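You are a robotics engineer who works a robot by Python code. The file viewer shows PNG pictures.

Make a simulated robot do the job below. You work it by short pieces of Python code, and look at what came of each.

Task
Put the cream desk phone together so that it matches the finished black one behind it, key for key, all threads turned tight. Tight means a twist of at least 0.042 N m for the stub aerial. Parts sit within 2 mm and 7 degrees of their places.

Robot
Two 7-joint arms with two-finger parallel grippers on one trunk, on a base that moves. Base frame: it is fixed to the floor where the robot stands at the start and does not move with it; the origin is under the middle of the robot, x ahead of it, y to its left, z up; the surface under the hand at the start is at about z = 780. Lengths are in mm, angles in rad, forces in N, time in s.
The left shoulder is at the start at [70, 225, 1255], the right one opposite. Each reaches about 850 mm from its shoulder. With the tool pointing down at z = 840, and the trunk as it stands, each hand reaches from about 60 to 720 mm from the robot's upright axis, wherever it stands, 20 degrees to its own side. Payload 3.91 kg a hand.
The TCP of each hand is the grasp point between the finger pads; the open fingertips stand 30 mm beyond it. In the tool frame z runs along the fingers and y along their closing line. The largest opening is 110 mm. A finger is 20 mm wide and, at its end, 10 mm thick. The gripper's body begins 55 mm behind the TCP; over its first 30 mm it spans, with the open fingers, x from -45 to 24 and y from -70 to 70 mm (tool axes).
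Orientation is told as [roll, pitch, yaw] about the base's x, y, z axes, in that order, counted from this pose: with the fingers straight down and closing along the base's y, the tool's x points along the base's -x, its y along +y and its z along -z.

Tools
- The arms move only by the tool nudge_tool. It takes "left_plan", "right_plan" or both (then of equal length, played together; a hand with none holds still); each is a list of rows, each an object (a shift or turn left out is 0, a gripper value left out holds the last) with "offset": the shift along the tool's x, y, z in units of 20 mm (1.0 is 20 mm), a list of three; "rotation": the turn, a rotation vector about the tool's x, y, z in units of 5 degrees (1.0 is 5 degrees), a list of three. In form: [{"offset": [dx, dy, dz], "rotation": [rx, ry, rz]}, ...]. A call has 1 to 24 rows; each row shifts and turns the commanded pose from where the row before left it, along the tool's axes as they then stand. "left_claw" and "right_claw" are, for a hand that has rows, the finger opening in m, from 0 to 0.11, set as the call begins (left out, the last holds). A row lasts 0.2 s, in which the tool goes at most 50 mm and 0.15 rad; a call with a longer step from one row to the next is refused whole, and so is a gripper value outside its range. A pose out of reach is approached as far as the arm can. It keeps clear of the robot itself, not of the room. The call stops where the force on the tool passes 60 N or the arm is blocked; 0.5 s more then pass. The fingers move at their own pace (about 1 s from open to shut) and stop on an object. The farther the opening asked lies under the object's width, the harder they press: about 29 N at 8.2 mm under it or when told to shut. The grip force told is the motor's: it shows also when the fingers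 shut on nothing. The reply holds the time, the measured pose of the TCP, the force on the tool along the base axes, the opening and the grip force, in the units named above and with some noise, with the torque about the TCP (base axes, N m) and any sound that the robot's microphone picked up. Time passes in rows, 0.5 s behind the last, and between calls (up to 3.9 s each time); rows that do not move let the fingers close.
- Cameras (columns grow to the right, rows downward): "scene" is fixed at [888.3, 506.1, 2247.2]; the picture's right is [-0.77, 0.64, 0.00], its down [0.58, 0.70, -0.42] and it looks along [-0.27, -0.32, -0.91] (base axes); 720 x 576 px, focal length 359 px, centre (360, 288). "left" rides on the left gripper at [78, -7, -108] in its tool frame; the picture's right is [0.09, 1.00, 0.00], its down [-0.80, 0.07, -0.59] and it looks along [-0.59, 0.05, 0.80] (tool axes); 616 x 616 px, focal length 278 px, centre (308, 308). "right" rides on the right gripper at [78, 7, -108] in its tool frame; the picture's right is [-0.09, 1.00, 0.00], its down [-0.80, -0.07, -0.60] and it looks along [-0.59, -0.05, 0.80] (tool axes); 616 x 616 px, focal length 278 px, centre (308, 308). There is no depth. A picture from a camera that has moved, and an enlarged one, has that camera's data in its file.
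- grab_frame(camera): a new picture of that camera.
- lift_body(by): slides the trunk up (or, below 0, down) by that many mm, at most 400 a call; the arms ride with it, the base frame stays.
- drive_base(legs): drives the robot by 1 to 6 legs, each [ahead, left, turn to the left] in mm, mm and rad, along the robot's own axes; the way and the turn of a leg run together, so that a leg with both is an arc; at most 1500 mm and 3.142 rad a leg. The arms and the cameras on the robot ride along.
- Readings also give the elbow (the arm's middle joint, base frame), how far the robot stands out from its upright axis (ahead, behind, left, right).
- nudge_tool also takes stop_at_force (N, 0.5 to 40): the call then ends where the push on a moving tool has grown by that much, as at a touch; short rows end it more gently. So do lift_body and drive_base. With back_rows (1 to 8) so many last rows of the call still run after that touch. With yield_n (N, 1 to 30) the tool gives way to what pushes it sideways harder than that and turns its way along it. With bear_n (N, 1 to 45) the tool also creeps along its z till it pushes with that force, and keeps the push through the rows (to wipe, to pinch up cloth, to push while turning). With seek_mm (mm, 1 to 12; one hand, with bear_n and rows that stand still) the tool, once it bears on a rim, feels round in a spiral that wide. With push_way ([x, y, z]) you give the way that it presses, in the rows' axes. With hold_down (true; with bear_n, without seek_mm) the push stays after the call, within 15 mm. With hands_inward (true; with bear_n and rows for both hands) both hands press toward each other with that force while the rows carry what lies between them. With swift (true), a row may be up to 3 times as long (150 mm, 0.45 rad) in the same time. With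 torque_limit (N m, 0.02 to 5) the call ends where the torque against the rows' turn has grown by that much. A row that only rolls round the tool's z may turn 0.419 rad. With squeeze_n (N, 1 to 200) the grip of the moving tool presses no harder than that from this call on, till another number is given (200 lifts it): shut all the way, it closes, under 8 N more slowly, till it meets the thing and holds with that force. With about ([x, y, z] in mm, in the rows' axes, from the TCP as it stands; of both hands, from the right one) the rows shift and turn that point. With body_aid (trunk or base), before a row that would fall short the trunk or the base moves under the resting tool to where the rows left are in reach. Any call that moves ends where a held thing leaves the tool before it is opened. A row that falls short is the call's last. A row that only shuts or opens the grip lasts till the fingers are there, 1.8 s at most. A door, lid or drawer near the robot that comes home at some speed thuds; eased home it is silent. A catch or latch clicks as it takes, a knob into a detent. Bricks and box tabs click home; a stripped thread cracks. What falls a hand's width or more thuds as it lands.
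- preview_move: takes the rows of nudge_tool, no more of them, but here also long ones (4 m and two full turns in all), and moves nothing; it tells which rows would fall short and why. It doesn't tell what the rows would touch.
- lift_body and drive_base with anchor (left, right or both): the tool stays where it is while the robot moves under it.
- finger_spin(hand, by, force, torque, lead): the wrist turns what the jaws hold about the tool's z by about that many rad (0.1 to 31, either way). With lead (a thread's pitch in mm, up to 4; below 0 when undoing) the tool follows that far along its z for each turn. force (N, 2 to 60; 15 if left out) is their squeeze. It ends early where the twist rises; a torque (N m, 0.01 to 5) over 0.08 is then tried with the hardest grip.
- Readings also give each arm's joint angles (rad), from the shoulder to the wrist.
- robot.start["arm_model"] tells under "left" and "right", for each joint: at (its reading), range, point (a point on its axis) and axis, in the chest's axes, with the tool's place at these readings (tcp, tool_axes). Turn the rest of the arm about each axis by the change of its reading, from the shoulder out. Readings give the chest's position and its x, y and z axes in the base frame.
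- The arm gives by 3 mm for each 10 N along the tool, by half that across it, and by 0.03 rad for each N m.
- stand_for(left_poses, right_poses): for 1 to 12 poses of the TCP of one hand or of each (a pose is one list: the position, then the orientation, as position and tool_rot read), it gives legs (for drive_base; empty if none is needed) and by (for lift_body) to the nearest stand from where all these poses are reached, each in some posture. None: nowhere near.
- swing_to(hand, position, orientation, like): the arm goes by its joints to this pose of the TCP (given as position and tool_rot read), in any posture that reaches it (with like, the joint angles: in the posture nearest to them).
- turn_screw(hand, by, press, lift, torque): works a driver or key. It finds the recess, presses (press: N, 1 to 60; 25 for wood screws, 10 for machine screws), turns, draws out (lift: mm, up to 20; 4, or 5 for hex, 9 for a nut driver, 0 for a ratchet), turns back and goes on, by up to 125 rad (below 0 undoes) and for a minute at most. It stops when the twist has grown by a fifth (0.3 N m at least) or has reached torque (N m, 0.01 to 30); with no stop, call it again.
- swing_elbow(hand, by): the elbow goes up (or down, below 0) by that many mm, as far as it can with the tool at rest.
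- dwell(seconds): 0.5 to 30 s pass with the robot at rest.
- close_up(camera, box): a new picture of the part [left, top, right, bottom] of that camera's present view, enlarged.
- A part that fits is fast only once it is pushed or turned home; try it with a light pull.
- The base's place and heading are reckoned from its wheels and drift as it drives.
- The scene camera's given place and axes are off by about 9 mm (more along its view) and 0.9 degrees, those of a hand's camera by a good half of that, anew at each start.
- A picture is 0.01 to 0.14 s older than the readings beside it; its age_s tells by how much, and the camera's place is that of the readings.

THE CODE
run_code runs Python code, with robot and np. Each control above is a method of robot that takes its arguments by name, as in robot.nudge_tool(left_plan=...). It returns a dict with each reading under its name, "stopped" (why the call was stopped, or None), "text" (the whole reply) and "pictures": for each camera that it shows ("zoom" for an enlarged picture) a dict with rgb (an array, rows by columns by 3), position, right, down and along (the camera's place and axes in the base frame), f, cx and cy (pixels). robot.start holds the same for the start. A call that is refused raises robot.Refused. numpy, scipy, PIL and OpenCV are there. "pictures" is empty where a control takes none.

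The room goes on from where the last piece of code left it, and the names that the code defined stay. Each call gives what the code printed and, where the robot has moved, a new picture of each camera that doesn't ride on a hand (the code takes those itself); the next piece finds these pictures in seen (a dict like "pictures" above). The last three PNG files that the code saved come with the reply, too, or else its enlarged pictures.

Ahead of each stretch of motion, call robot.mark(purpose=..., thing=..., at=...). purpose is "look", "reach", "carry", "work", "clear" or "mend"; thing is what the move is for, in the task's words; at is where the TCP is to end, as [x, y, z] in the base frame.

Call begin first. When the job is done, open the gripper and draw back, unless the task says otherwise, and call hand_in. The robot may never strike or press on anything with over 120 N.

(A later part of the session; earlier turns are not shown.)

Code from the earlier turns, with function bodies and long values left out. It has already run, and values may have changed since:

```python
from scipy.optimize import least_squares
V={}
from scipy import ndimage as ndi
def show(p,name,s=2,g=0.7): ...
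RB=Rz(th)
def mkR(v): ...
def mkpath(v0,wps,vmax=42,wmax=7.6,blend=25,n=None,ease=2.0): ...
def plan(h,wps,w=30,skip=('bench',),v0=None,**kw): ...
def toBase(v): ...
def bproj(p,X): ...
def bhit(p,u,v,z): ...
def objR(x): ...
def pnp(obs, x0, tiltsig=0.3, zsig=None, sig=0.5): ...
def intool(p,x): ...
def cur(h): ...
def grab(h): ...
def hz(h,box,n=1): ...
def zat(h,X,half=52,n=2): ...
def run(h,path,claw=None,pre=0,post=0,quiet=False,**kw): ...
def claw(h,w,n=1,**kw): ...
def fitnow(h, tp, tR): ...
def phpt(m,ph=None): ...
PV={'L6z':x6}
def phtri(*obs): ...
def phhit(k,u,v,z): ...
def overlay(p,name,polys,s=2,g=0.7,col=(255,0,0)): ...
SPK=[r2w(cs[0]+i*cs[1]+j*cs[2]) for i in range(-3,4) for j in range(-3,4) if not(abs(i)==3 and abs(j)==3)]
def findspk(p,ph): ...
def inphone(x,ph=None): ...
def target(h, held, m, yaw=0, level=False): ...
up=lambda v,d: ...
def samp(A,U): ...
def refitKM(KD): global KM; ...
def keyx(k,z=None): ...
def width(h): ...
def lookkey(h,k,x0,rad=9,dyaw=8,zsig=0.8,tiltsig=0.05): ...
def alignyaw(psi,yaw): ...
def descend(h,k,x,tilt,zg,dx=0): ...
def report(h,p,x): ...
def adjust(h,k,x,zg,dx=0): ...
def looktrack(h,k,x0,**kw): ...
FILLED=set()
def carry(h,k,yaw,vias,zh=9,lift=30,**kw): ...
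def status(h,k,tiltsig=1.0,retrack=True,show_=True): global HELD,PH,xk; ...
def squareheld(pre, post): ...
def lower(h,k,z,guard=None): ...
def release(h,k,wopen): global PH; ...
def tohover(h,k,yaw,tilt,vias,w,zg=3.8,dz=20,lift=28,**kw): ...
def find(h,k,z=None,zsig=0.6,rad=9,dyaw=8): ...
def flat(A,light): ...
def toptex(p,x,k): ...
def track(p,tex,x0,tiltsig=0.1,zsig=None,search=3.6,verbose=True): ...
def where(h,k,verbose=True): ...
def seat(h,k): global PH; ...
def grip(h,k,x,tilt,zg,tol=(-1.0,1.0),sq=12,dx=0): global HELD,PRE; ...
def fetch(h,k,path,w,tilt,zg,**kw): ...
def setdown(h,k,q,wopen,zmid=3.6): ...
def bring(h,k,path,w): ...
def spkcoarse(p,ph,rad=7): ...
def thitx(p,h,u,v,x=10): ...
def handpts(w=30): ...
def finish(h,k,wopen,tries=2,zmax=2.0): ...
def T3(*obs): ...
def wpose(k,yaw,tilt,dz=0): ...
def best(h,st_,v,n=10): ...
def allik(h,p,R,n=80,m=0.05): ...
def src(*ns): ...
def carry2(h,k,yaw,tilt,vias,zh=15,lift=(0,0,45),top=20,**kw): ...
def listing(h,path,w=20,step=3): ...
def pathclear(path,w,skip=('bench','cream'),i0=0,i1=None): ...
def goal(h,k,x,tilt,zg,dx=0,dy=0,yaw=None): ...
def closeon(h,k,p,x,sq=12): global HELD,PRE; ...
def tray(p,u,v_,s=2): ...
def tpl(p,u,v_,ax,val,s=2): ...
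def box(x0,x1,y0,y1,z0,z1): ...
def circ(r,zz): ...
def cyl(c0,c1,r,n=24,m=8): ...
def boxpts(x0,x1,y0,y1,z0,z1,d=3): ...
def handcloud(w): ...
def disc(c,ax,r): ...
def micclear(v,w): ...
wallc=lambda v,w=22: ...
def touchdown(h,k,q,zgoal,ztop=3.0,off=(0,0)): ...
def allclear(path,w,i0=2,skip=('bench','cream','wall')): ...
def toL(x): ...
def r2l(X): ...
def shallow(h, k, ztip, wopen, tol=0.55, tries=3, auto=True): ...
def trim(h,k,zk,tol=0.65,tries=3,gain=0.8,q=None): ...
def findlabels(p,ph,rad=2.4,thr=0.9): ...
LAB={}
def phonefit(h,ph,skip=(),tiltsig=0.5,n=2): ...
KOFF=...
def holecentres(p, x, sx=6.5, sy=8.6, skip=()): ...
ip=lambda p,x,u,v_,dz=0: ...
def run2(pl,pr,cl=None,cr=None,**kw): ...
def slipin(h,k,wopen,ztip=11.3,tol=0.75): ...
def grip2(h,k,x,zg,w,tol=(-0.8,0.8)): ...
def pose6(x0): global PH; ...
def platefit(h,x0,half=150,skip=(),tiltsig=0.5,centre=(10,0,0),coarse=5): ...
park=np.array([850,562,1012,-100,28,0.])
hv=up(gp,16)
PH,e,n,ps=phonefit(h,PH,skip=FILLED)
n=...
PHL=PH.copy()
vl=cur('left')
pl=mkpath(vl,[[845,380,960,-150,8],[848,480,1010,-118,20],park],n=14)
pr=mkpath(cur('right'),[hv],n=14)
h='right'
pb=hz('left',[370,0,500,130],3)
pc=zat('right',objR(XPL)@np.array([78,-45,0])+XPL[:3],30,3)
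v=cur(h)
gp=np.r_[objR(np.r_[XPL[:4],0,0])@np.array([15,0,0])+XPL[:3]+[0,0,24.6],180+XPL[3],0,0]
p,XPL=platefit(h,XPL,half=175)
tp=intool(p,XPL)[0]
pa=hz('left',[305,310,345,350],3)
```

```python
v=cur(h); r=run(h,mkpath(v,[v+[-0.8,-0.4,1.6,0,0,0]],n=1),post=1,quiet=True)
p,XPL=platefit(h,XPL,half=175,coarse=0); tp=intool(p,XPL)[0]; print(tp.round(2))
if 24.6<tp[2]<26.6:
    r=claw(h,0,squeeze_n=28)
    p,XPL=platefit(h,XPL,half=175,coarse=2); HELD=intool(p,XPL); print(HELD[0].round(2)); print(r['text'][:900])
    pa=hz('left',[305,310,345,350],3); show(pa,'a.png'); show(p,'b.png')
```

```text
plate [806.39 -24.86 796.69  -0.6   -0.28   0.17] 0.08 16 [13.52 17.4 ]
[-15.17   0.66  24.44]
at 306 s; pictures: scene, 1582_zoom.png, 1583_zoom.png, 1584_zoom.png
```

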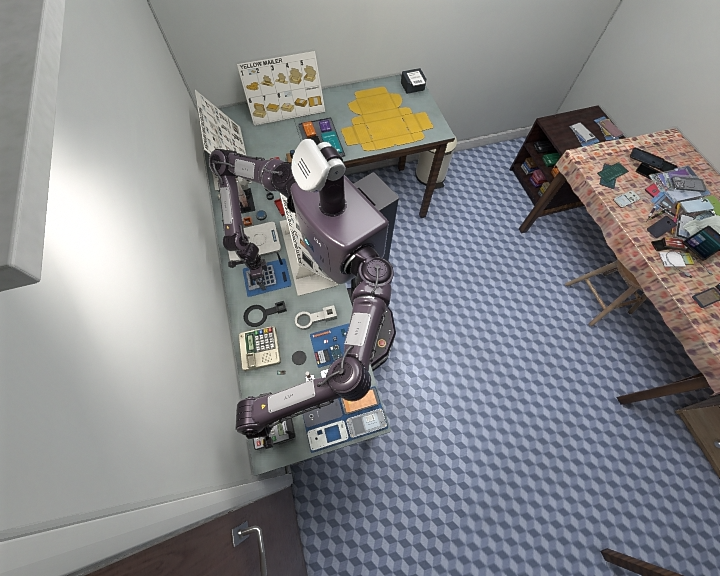

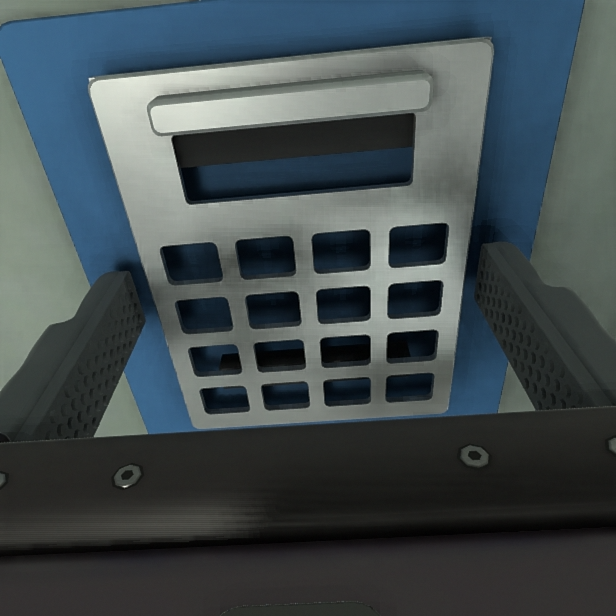

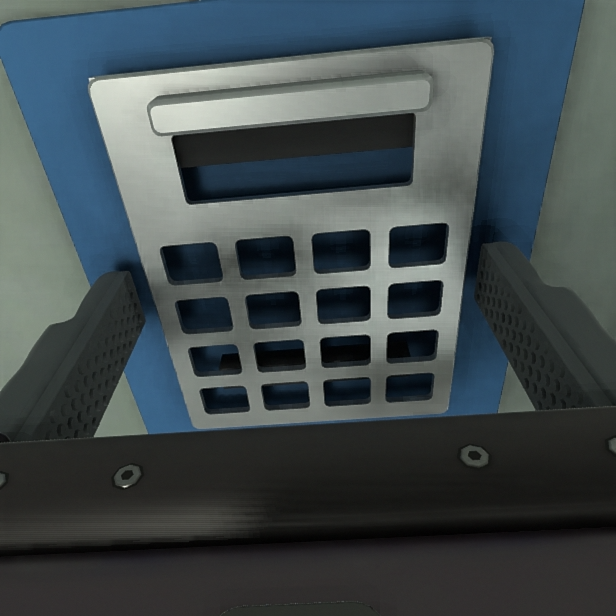

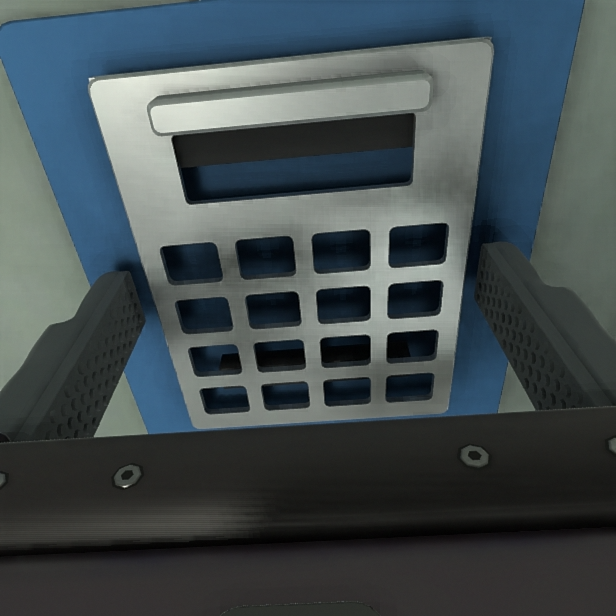

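```python
v=cur(h); r=run(h,mkpath(v,[up(v,1.0)],n=1),quiet=True)
p,XPL=platefit(h,XPL,half=175,coarse=0); tp=intool(p,XPL)[0]; print(tp.round(2))
if 24.6<tp[2]<26.8:
    r=claw(h,0,squeeze_n=28)
    p,XPL=platefit(h,XPL,half=175,coarse=2); HELD=intool(p,XPL); print(HELD[0].round(2)); print(r['text'][:1200])
    pa=hz('left',[305,310,345,350],3); show(pa,'a.png'); show(p,'b.png')
```

```text
plate [806.95 -24.11 795.57  -0.66  -0.33   0.18] 0.08 16 [13.52 17.38]
[-14.64  -0.03  26.51]
  [right] t=307.7 stop=None est=[821.7 -24.2 822.1 179.4  -0.    0. ] dev=[ 0.7  0.5  0.3 -0.   0.  -0.2] w=99.4 grip=29.0 F=[-0.33, 0.09, 1.03] q=[ 1.12  1.18 -1.98  2.   -0.84 -0.47 -0.53] elbow=[ 797. -262. 1257.] {"right joints allow a turn about the tool's z of": [3.665, -2.618]}
  plate [807.67 -24.12 795.57  -0.64  -0.41   0.4 ] 0.08 16 [13.51 17.37]
[-14.01   0.07  26.56]
t: 307.7
left_position: [998.2, 208.6, 1012.4]
left_tool_rot: [-0.002, -0.486, -2.123]
left_force: [-0.7, 0.1, 0.3]
left_mean force: [0.18, -0.04, 0.13]
left_torque: [0.0, -0.01, 0.0]
left_width: 110.0
left_finger_force: 0.0
left_joint angles: [1.702, 0.747, -2.047, 1.234, -1.248, 0.703, -0.033]
left_elbow: [781.0, 368.0, 1345.8]
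right_position: [756.2, -325.9, 821.7]
right_tool_rot: [-0.004, -0.001, 2.751]
right_force: [1.8, 1.2, 1.9]
right_mean force: [-0.33, 0.09, 1.03]
right_torque: [-0.05, 0.02, -0.01]
right_width: 99.4
right_finger_force: 29.0
right_joint angles: [1.124, 1.175, -1.979, 1.995, -0.843, -0.466, -0.529]
right_elbow: [643.7, -537.5, 1256.6]
right joints allow a turn about the tool's z of: [3.665, -2.618]
trunk travel left (down, up): [-820.0, 120.0]
robot x, y, heading: [470.6, -38.9, -0.028]
stands out: [624.0, 265.0, 491.0, 569.0]
chest position: [475.5, -37.4, 1323.2]
chest axes: [[0.9997, -0.026, -0.0039], [0.026, 0.9997, 0.0], [0.0039, -0.0001, 1.0]]
at 308 s; pictures: scene, a.png, b.png
```

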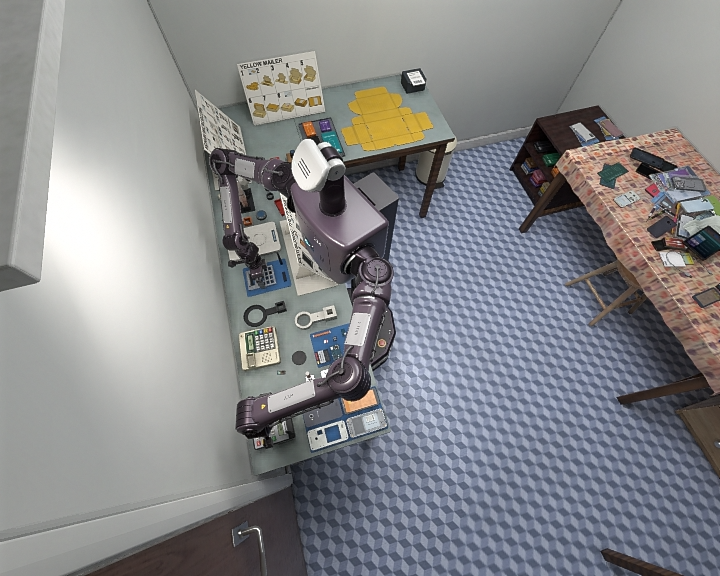

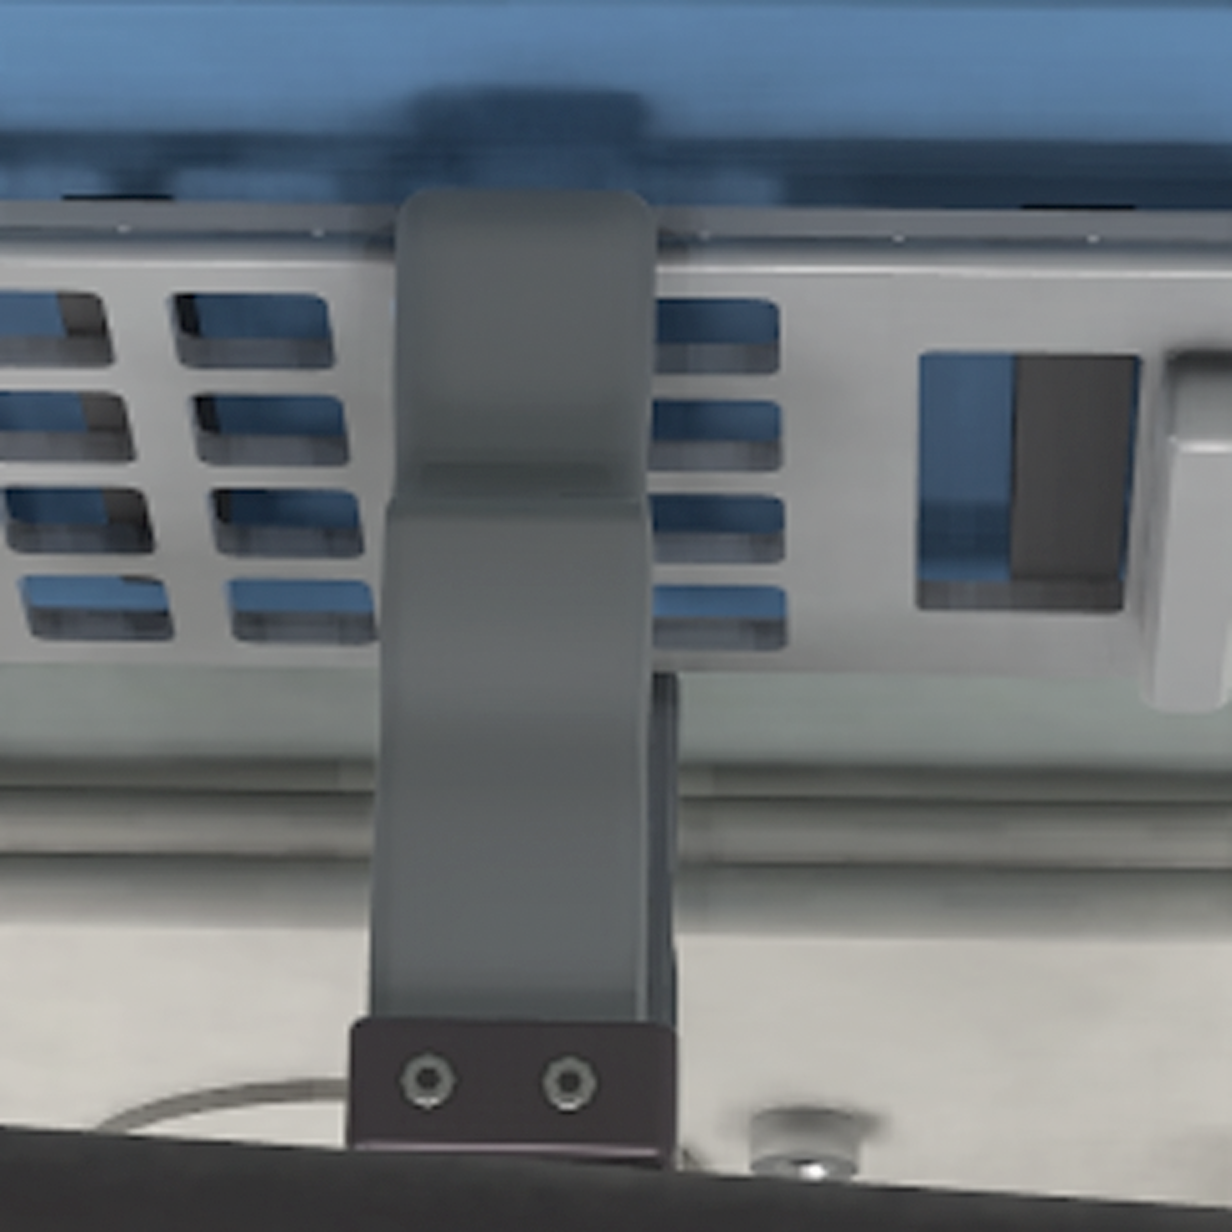

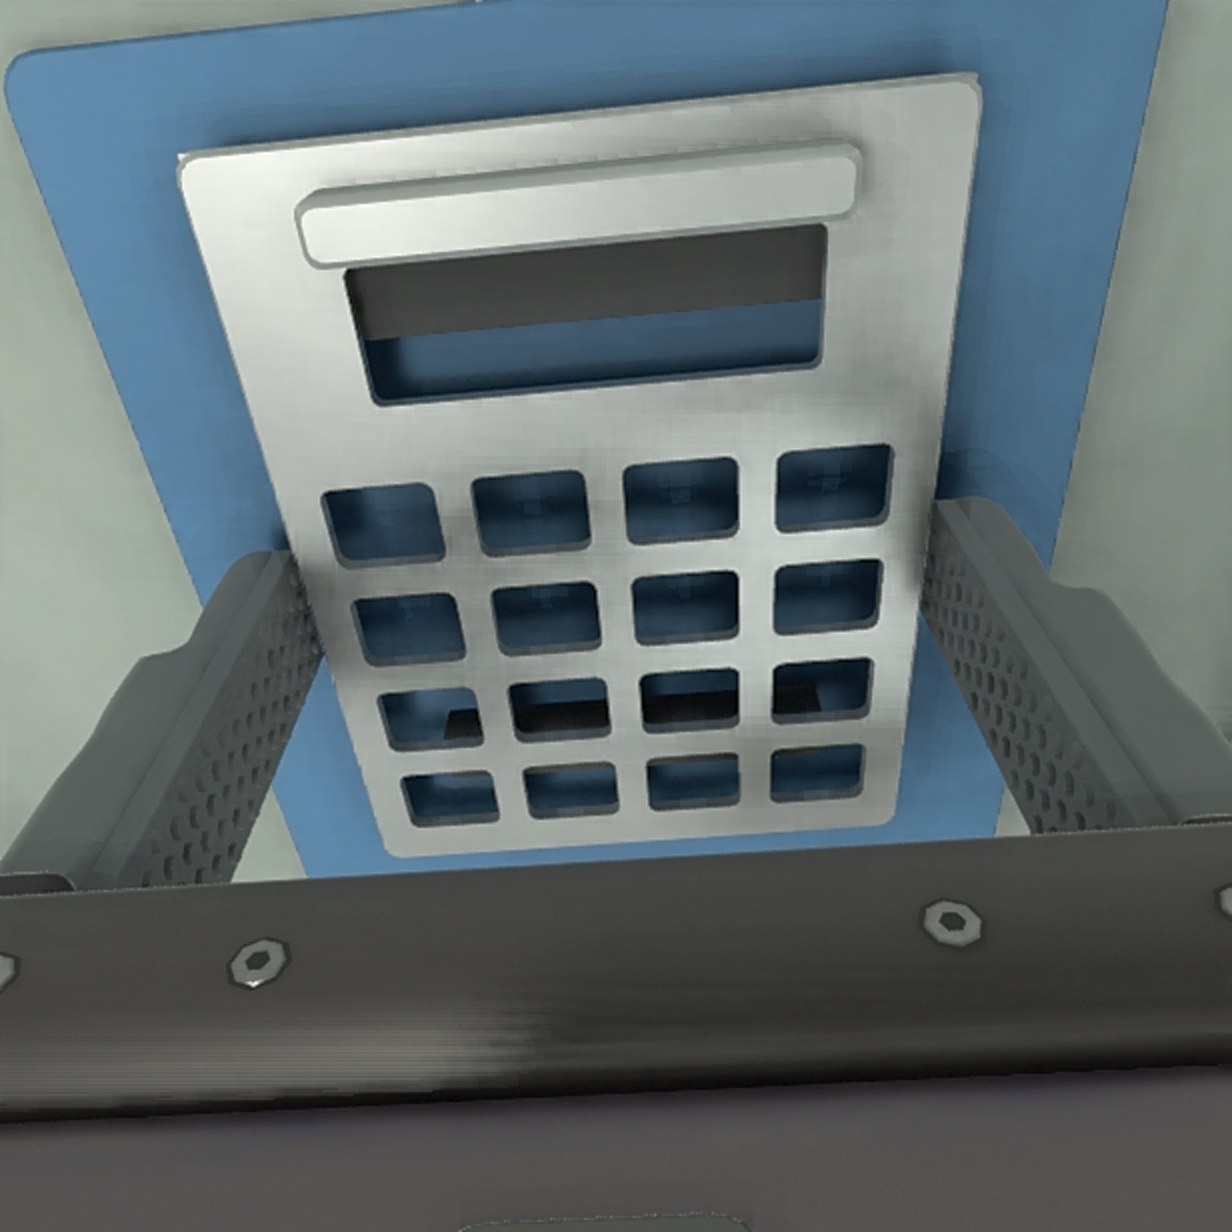

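```python
show(V['L_6c'],'a.png'); show(V['L_0c'],'b.png'); show(V['L_6s'],'c.png'); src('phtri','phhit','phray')
```

```text
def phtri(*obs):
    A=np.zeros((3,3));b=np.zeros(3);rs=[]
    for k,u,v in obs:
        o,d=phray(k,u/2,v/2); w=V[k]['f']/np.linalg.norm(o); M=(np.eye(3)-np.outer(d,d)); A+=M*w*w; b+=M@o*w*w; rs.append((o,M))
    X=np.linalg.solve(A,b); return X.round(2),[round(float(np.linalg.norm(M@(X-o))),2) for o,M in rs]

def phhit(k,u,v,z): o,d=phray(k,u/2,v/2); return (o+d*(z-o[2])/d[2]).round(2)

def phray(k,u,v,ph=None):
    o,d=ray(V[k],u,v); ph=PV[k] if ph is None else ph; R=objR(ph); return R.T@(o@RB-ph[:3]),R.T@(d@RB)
at 308 s; pictures: a.png, b.png, c.png
```

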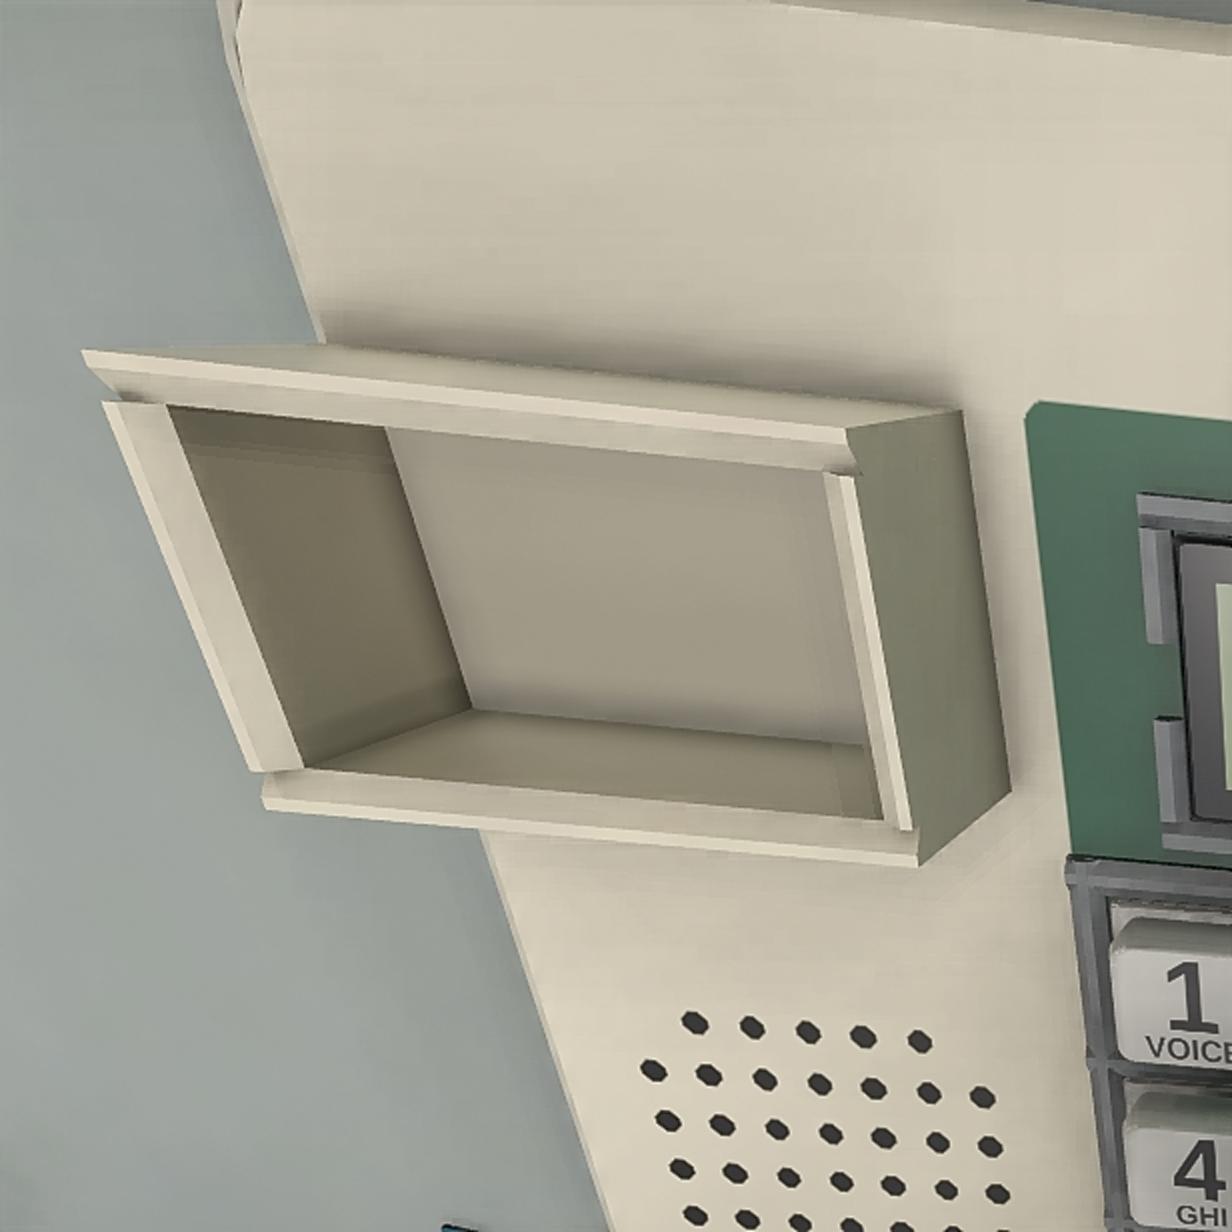

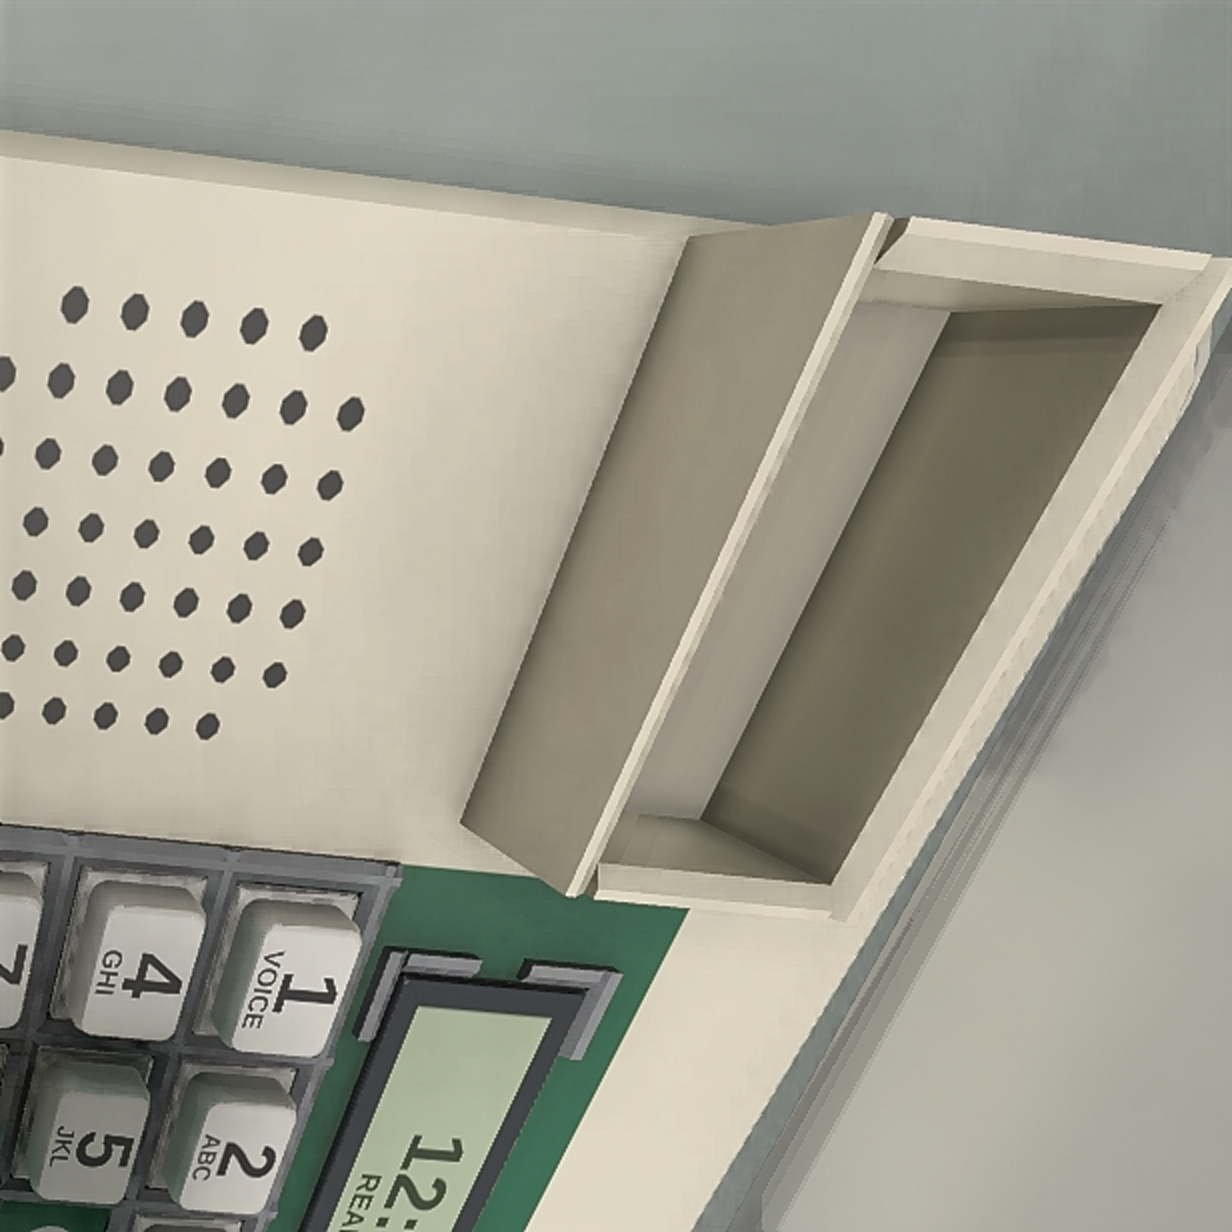

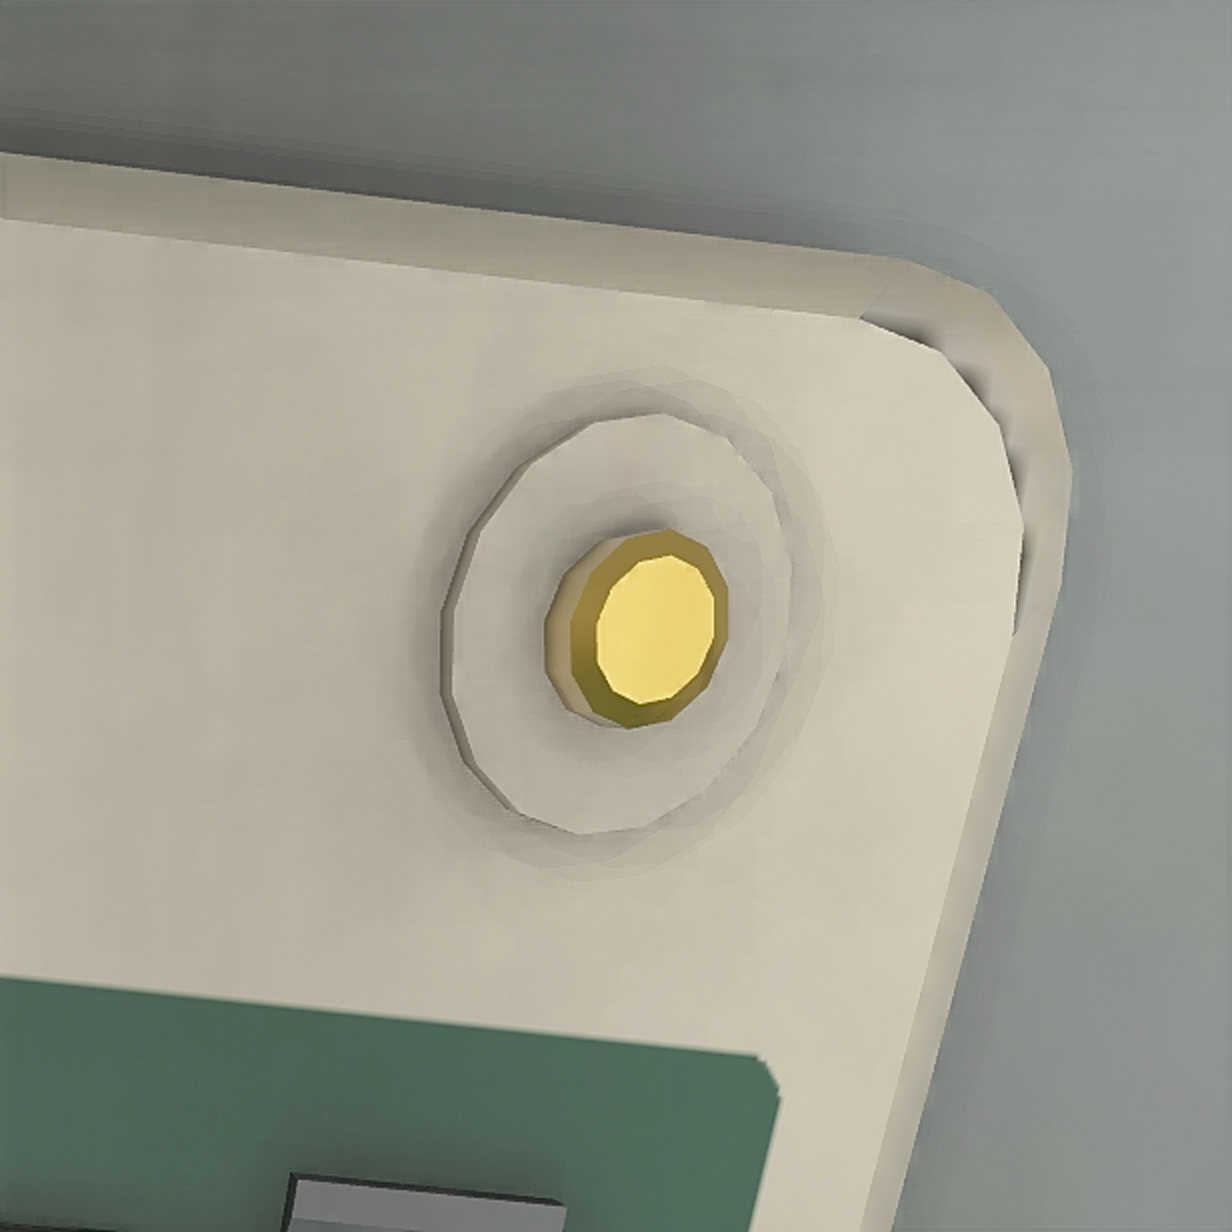

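```python
for n_,p_ in V.items():
    if 'PH' in p_: PV[n_]=p_['PH']
A,B='L_6c','L_0c'
CR={}
for nm,a_,b_ in [('top front +y',(262,808),(874,211)),('top front -y',(918,867),(566,895)),('foot front -y',(1012,791),(460,822)),('inner top rear +y',(166,405),(1161,305)),('inner top rear -y',(823,473),(832,883))]:
    CR[nm]=phtri((A,*a_),(B,*b_)); print(nm,CR[nm])
zt=CR['top front -y'][0][2]; zi=CR['inner top rear +y'][0][2]
print('top rear',phhit(A,80,350,zt),phhit(A,846,429,zt),'inner top front',phhit(A,303,768,zi),phhit(A,884,820,zi),'floor',phhit(A,472,708,0),phhit(B,950,312,0),phhit(B,703,820,0),phhit(B,690,238,0),phhit(A,961,409,0))
print('stud', phtri(('L_6s',655,629),('R_C',822,517)), [phhit('L_6s',655,629,z_) for z_ in(7,9)], 'boss',phhit('L_6s',622,623,2), 'stud edges',phhit('L_6s',670,529,7.3),phhit('L_6s',628,729,7.3),'boss edges',phhit('L_6s',665,414,2),phhit('L_6s',580,835,2))
PHL,e,n,ps=phonefit('left',PHL,skip=FILLED); print(PHL.round(2),e,n)
V['L9s']=zat('left',phpt([90.5,-34.5,4],PHL),14,3); PV['L9s']=PHL.copy(); show(V['L9s'],'a.png')
```

```text
top front +y (array([ 45.16, 105.17,  25.43]), [0.04, 0.06])
top front -y (array([45.14, 52.42, 25.66]), [0.02, 0.03])
foot front -y (array([45.02, 52.38, -0.28]), [0.1, 0.15])
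inner top rear +y (array([ 72.74, 101.93,  23.46]), [0.1, 0.14])
inner top rear -y (array([72.68, 55.42, 23.59]), [0.17, 0.25])
top rear [ 75.73 104.69  25.66] [75.68 52.21 25.66] inner top front [ 48.07 102.08  23.46] [48.06 55.43 23.46] floor [ 48.1  101.72   0.  ] [ 72.39 102.04  -0.  ] [73.01 55.42  0.  ] [ 45.04 104.92   0.  ] [75.66 52.27  0.  ]
stud (array([ 90.23, -36.2 ,   2.96]), [0.02, 0.64]) [array([ 90.16, -35.31,   7.  ]), array([ 90.13, -34.85,   9.  ])] boss [ 90.31 -35.12   2.  ] stud edges [ 93.07 -35.04   7.3 ] [ 87.11 -35.     7.3 ] boss edges [ 96.55 -35.16   2.  ] [ 83.57 -35.15   2.  ]
Traceback (most recent call last):
  File "code168", line 10, in <module>
    PHL,e,n,ps=phonefit('left',PHL,skip=FILLED); print(PHL.round(2),e,n)
               ~~~~~~~~^^^^^^^^^^^^^^^^^^^^^^^^
  File "code143", line 27, in phonefit
    o1=ol+findrings(pr,x,skip); o2=findspk(ps,x); o=o1*3+o2; x,e=pnp(o,np.r_[x[:4],0,0],tiltsig=tiltsig,sig=1.0)
                                                                 ~~~^^^^^^^^^^^^^^^^^^^^^^^^^^^^^^^^^^^^^^^^^^^^
  File "code34", line 15, in pnp
    s=least_squares(res,x0); return s.x,float(np.sqrt(np.mean(s.fun[:2*len(obs)]**2))*sig)
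  File "code34", line 13, in res
    R=objR(x); r=np.concatenate([(bproj(p,R@np.array(m,float)+x[:3])-uv)/sig for p,m,uv in obs])
                 ~~~~~~~~~~~~~~^^^^^^^^^^^^^^^^^^^^^^^^^^^^^^^^^^^^^^^^^^^^^^^^^^^^^^^^^^^^^^^^^
ValueError: need at least one array to concatenate
at 308 s; pictures: 1601_zoom.png, 1602_zoom.png, 1603_zoom.png
```

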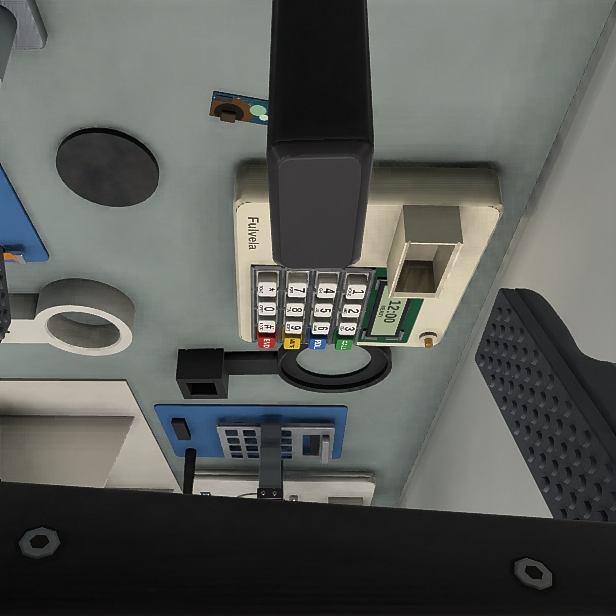

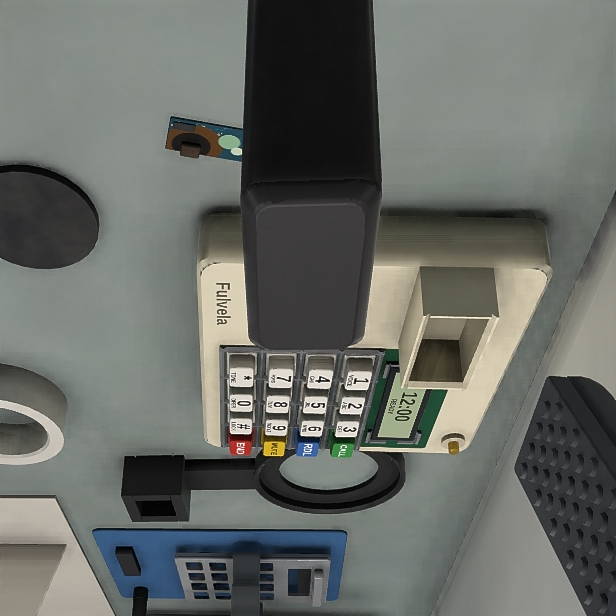

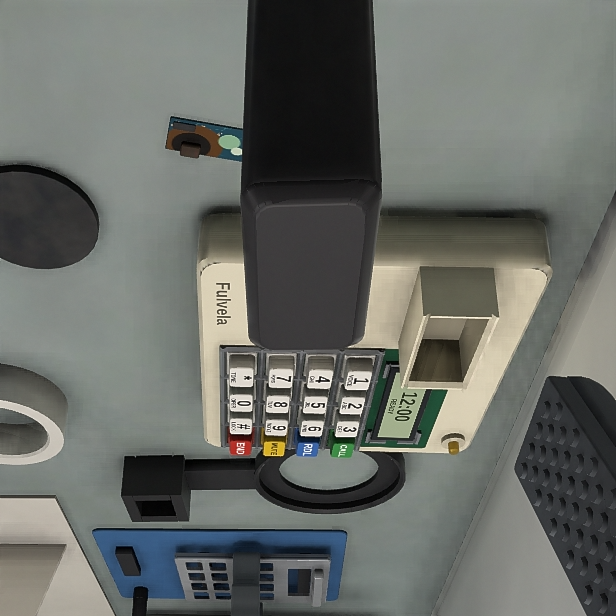

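```python
h='right'; PH=np.r_[860.6,276.2,809.8,-3.9,0,0]
v=cur(h); w=target(h,HELD,[0,-3.5,21]); w[4:]=0; w[:3]=phpt([0,-3.5,21])-mkR(w)@HELD[0]
path=plan(h,[up(v,42),[862,190,w[2]+8,w[3],0],w+[-2,-12,4,0,0,0],w],w=100,skip=('bench','plate','cream'),vmax=34,blend=18,ease=2.5); print(w.round(1),min(wallc(a,100) for a in path))
robot.mark(purpose='carry',thing='face plate',at=toBase(w-[0,0,15,0,0,0]))
r=run(h,path); show(grab(h),'a.png')
p,xpl=platefit(h,fitnow(h,*HELD),half=175,coarse=0); show(p,'b.png'); print(intool(p,xpl)[0].round(2))
```

```text
right: rows 13, ikfail [], arm (30.0, 'wall', 16)@13, hand (3.4, 'wall', 50)@13, self 144, end q [ 1.22  0.23 -1.77  1.35 -1.22 -0.27 -0.04] elbow [ 872.    3. 1219.]
  preview: every row is in reach
[874.3 271.8 857.4 176.1   0.    0. ] 12.8
  [right] t=311.3 stop=None est=[874.3 272.6 857.9 176.1  -0.1   0. ] dev=[-0.   1.3  0.9  0.  -0.1  0. ] w=99.4 grip=29.0 F=[-0.4, 0.2, -1.1] q=[ 1.22  0.24 -1.76  1.37 -1.23 -0.28 -0.03] elbow=[ 871.   -2. 1221.] {"right joints allow a turn about the tool's z of": [3.142, -3.491]}
  plate [860.32 273.48 831.13  -3.87  -0.46   0.43] 0.06 9 [13.58 17.43]
[-14.08   0.07  26.72]
at 311 s; pictures: scene, a.png, b.png
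```

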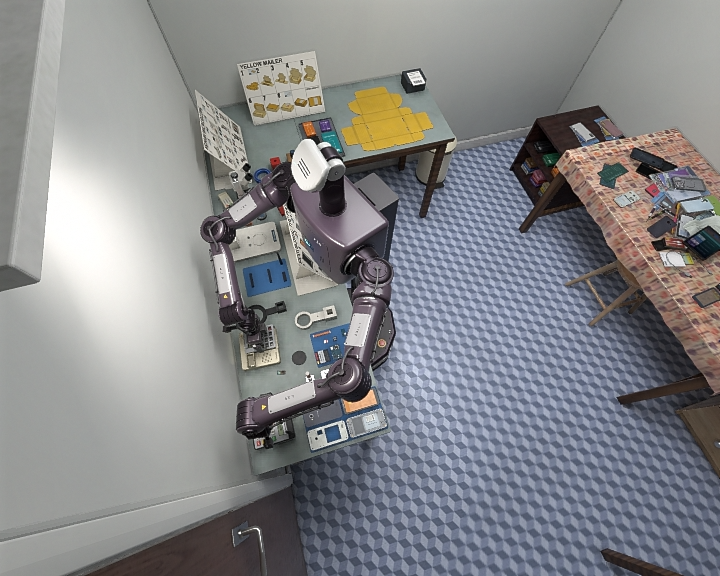

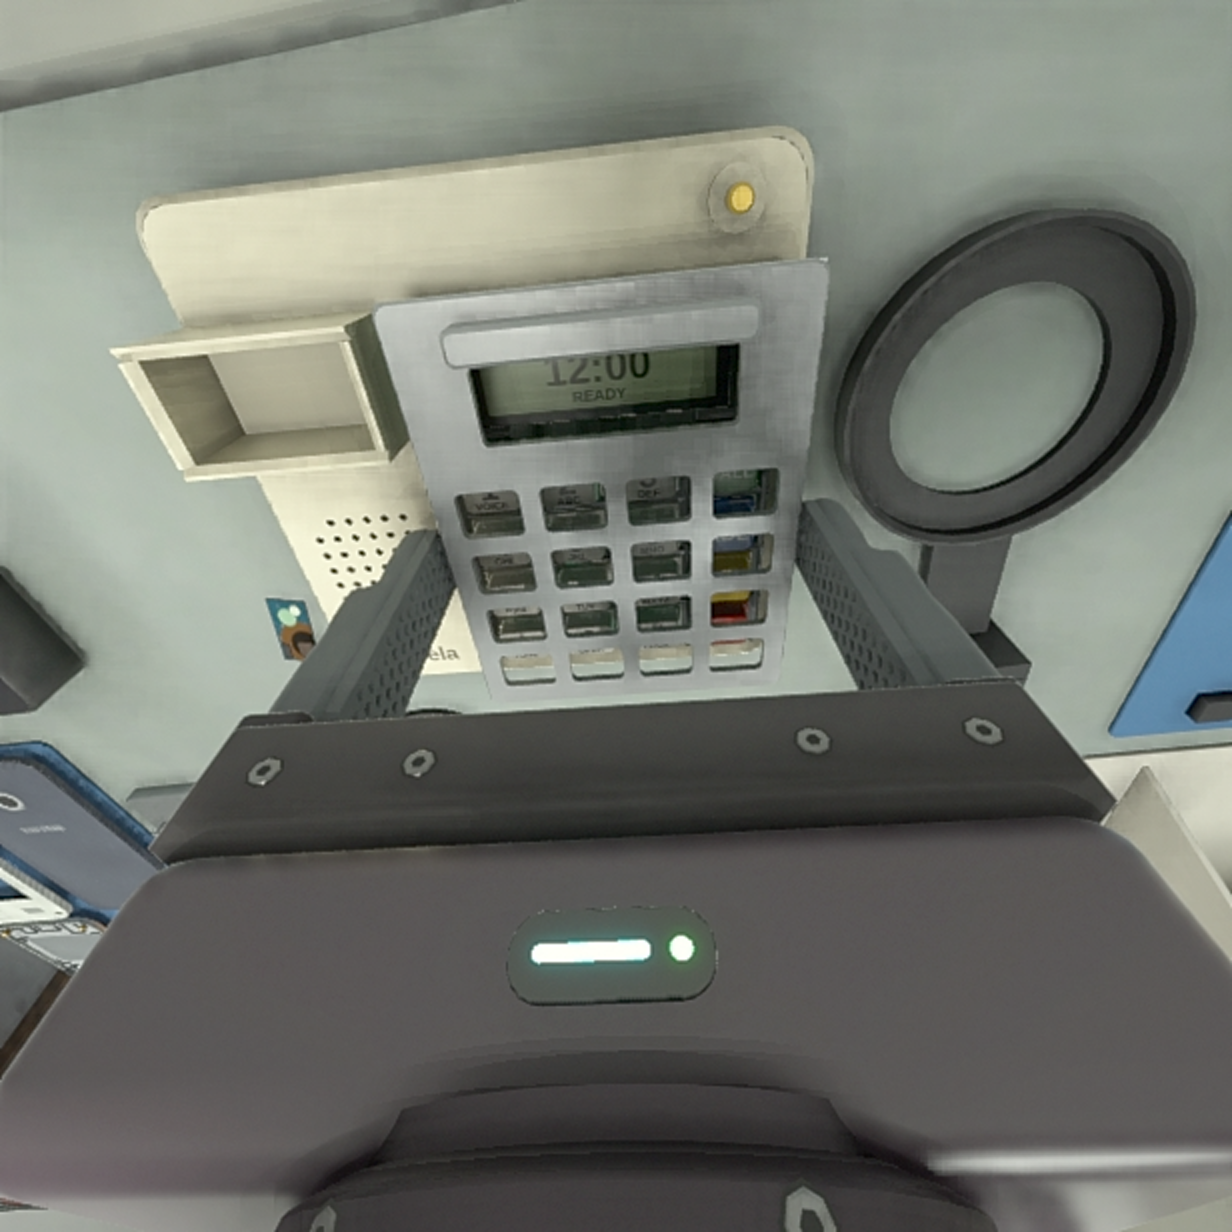

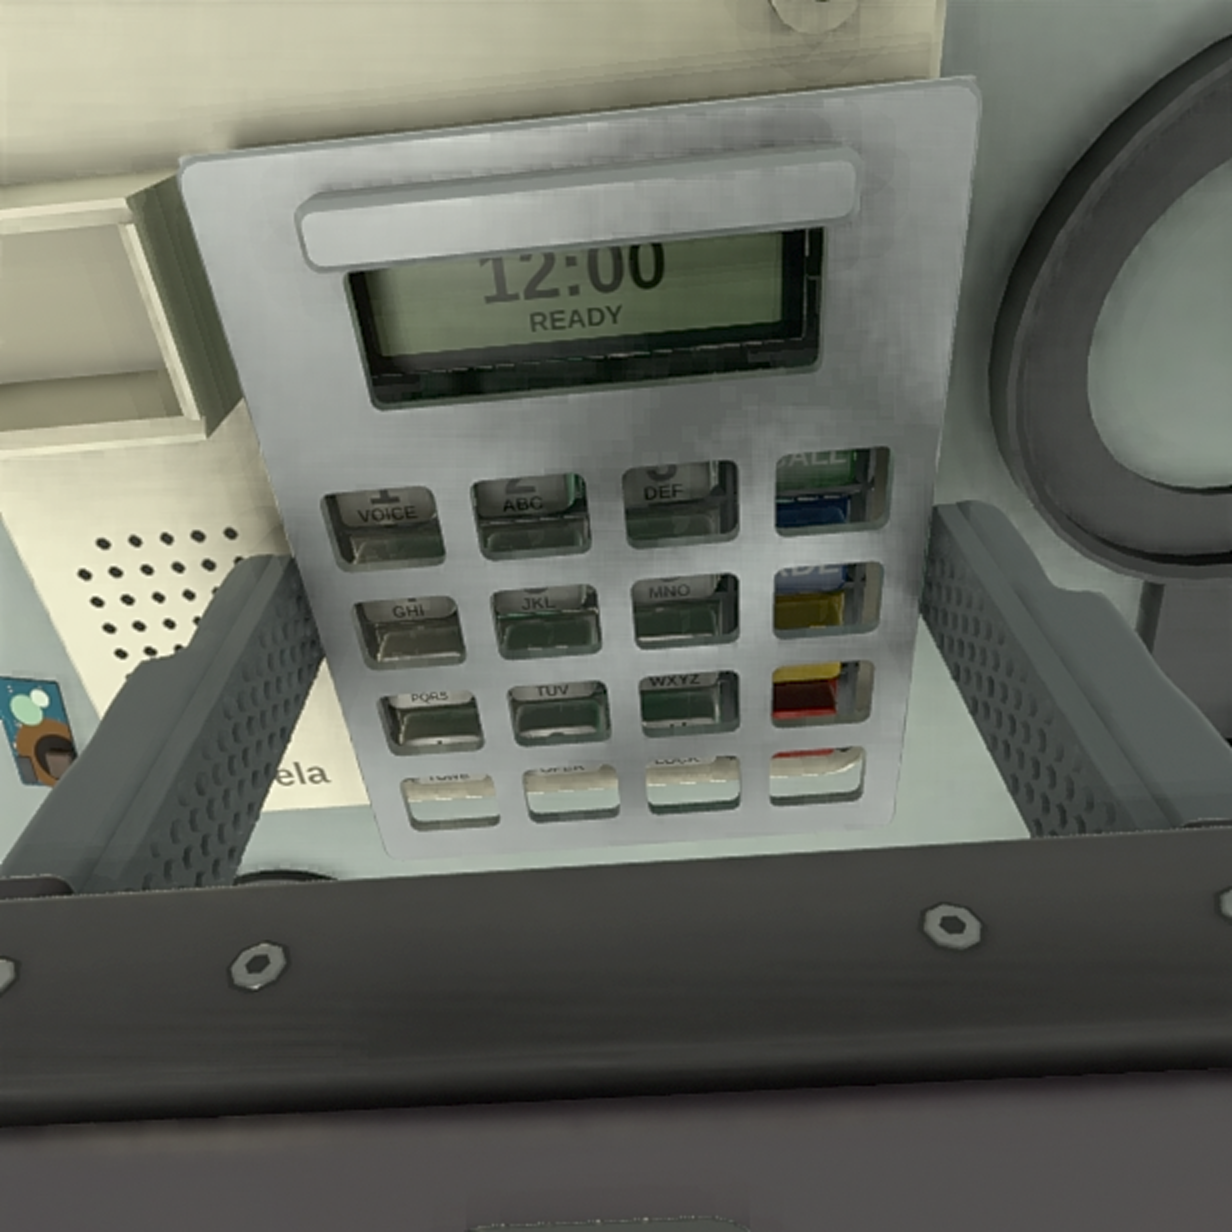

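```python
def fitL(ph):
    pr=zat('left',phpt([15,10,5],ph),40,3); x=np.array(ph,float); LAB.clear()
    for rad,thr in((5.4,0.75),(1.5,0.8)):
        o=findlabels(pr,x,rad=rad,thr=thr)
        if len(o)<4: print('few',len(o)); return x,pr
        x,e=pnp(o,np.r_[x[:4],0,0],tiltsig=0.1,zsig=1)
    print('  left fit',x.round(2),round(e,2),len(o)); return x,pr
def studblob(p,m,ph,r=5.5):
    uv=bproj(p,phpt(m,ph)); ppm=p['f']/np.linalg.norm(p['position']@RB-phpt(m,ph)); im=p['rgb'].astype(float); yy,xx=np.mgrid[:im.shape[0],:im.shape[1]]
    ye=ndi.gaussian_filter((im[...,0]+im[...,1])/2-im[...,2],0.8); near=np.hypot(xx+.5-uv[0],yy+.5-uv[1])<r*ppm*1.6
    L=ndi.gaussian_filter(im[...,:2].mean(2),0.8); yel=near&(ye>0.55*ye[near].max()); top=yel&(L>0.85*np.percentile(L[yel],85))
    lab,n=ndi.label(top); i=np.argmax(ndi.sum(top,lab,range(1,n+1)))+1; t=ndi.binary_fill_holes(lab==i); return np.array([xx[t].mean()+.5,yy[t].mean()+.5]),2*np.sqrt(t.sum()/np.pi)/ppm
def edgeobs(p,ph,segs,sr=1.2):
    # segs: (from, to, sideways direction) in the phone frame; finds the strongest step across each
    G=ndi.gaussian_filter(p['rgb'].astype(float).mean(2),0.8); out=[]; R=objR(ph)
    for a,b,nrm,sgn in segs:
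        for t0 in(0.2,0.5,0.8):
            M=np.array(a)+(np.array(b)-a)*(t0+np.linspace(-.1,.1,15))[:,None]; s=np.arange(-sr,sr,0.04); U=bproj(p,(M[None]+s[:,None,None]*np.array(nrm))@R.T+ph[:3])
            if U.min()<2 or U.max()>G.shape[0]-2: continue
            gr=sgn*ndi.gaussian_filter1d(np.gradient(samp(G,U).mean(1)),2); i=gr.argmax()
            if 0<i<len(s)-1 and gr[i]>0.8: out.append((p,M[7],U[i,7],np.array(b,float)-a))
    return out
CSEG=[((48.1,102.0,23.5),(72.7,102.0,23.5),(0,1,0),1),((72.7,70,23.5),(72.7,102,23.5),(1,0,0),1),((48.07,60,23.5),(48.07,100,23.5),(-1,0,0),1)]
def fitmix(o,eo,x0,tiltsig=0.3,zsig=None):
    def res(x):
        R=objR(x); r=[(bproj(p,R@np.array(m,float)+x[:3])-uv) for p,m,uv in o]
        for p,m,uv,d in eo:
            u0=bproj(p,R@m+x[:3]); t=bproj(p,R@(m+0.01*d)+x[:3])-u0; t/=np.linalg.norm(t); r.append([1.5*np.cross(np.r_[t,0],np.r_[u0-uv,0])[2]])
        return np.r_[np.concatenate(r)/0.6,x[4:]/tiltsig,[(x[2]-x0[2])/zsig] if zsig else []]
    s=least_squares(res,np.array(x0,float),loss='soft_l1'); return s.x,float(np.median(np.abs(s.fun))*0.6)
STUD=np.array([90.2,-35.1,7.8])
def phonefit2(h,ph,stud=True,n=2):
    x=np.array(ph,float); pc=zat(h,phpt([35,80,12],x),105,n); o0=[]
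    if stud:
        pst=zat(h,phpt(STUD,x),40,n); uv,dia=studblob(pst,STUD,x); o0=[(pst,STUD,uv)]*6; x[:3]+=bhit(pst,*uv,phpt(STUD,x)[2])-phpt(STUD,x)
    for it in range(3):
        o2=findspk(pc,x); eo=edgeobs(pc,x,CSEG,sr=2.0 if it==0 else 1.0); x,e=fitmix(o0+o2,eo,x)
    print('  phone',x.round(2),round(e,2),len(o2),len(eo)); return x,pc
for nm in('L_6s','L_7s'): uv,dia=studblob(V[nm],STUD,PV[nm]); print(nm,phhit(nm,*(2*uv),7.8),dia)
PH,pc=phonefit2(h,PH); overlay(pc,'a.png',[[phpt(a),phpt(b)] for a,b,_,_ in CSEG]+[[phpt(m)] for m in SPK]); print(inphone(xpl).round(2))
pl=zat('left',phpt([40,0,10],PHL),40,3); show(pl,'b.png')
```

```text
L_6s [ 90.13 -35.15   7.8 ] 6.118978400366975
L_7s [ 90.29 -35.18   7.8 ] 6.153073249331577
  phone [861.87 275.77 810.02  -3.88  -0.1    0.18] 0.14 18 9
[-1.35 -2.32 21.12  0.01 -0.35  0.24]
at 311 s; pictures: a.png, b.png
```

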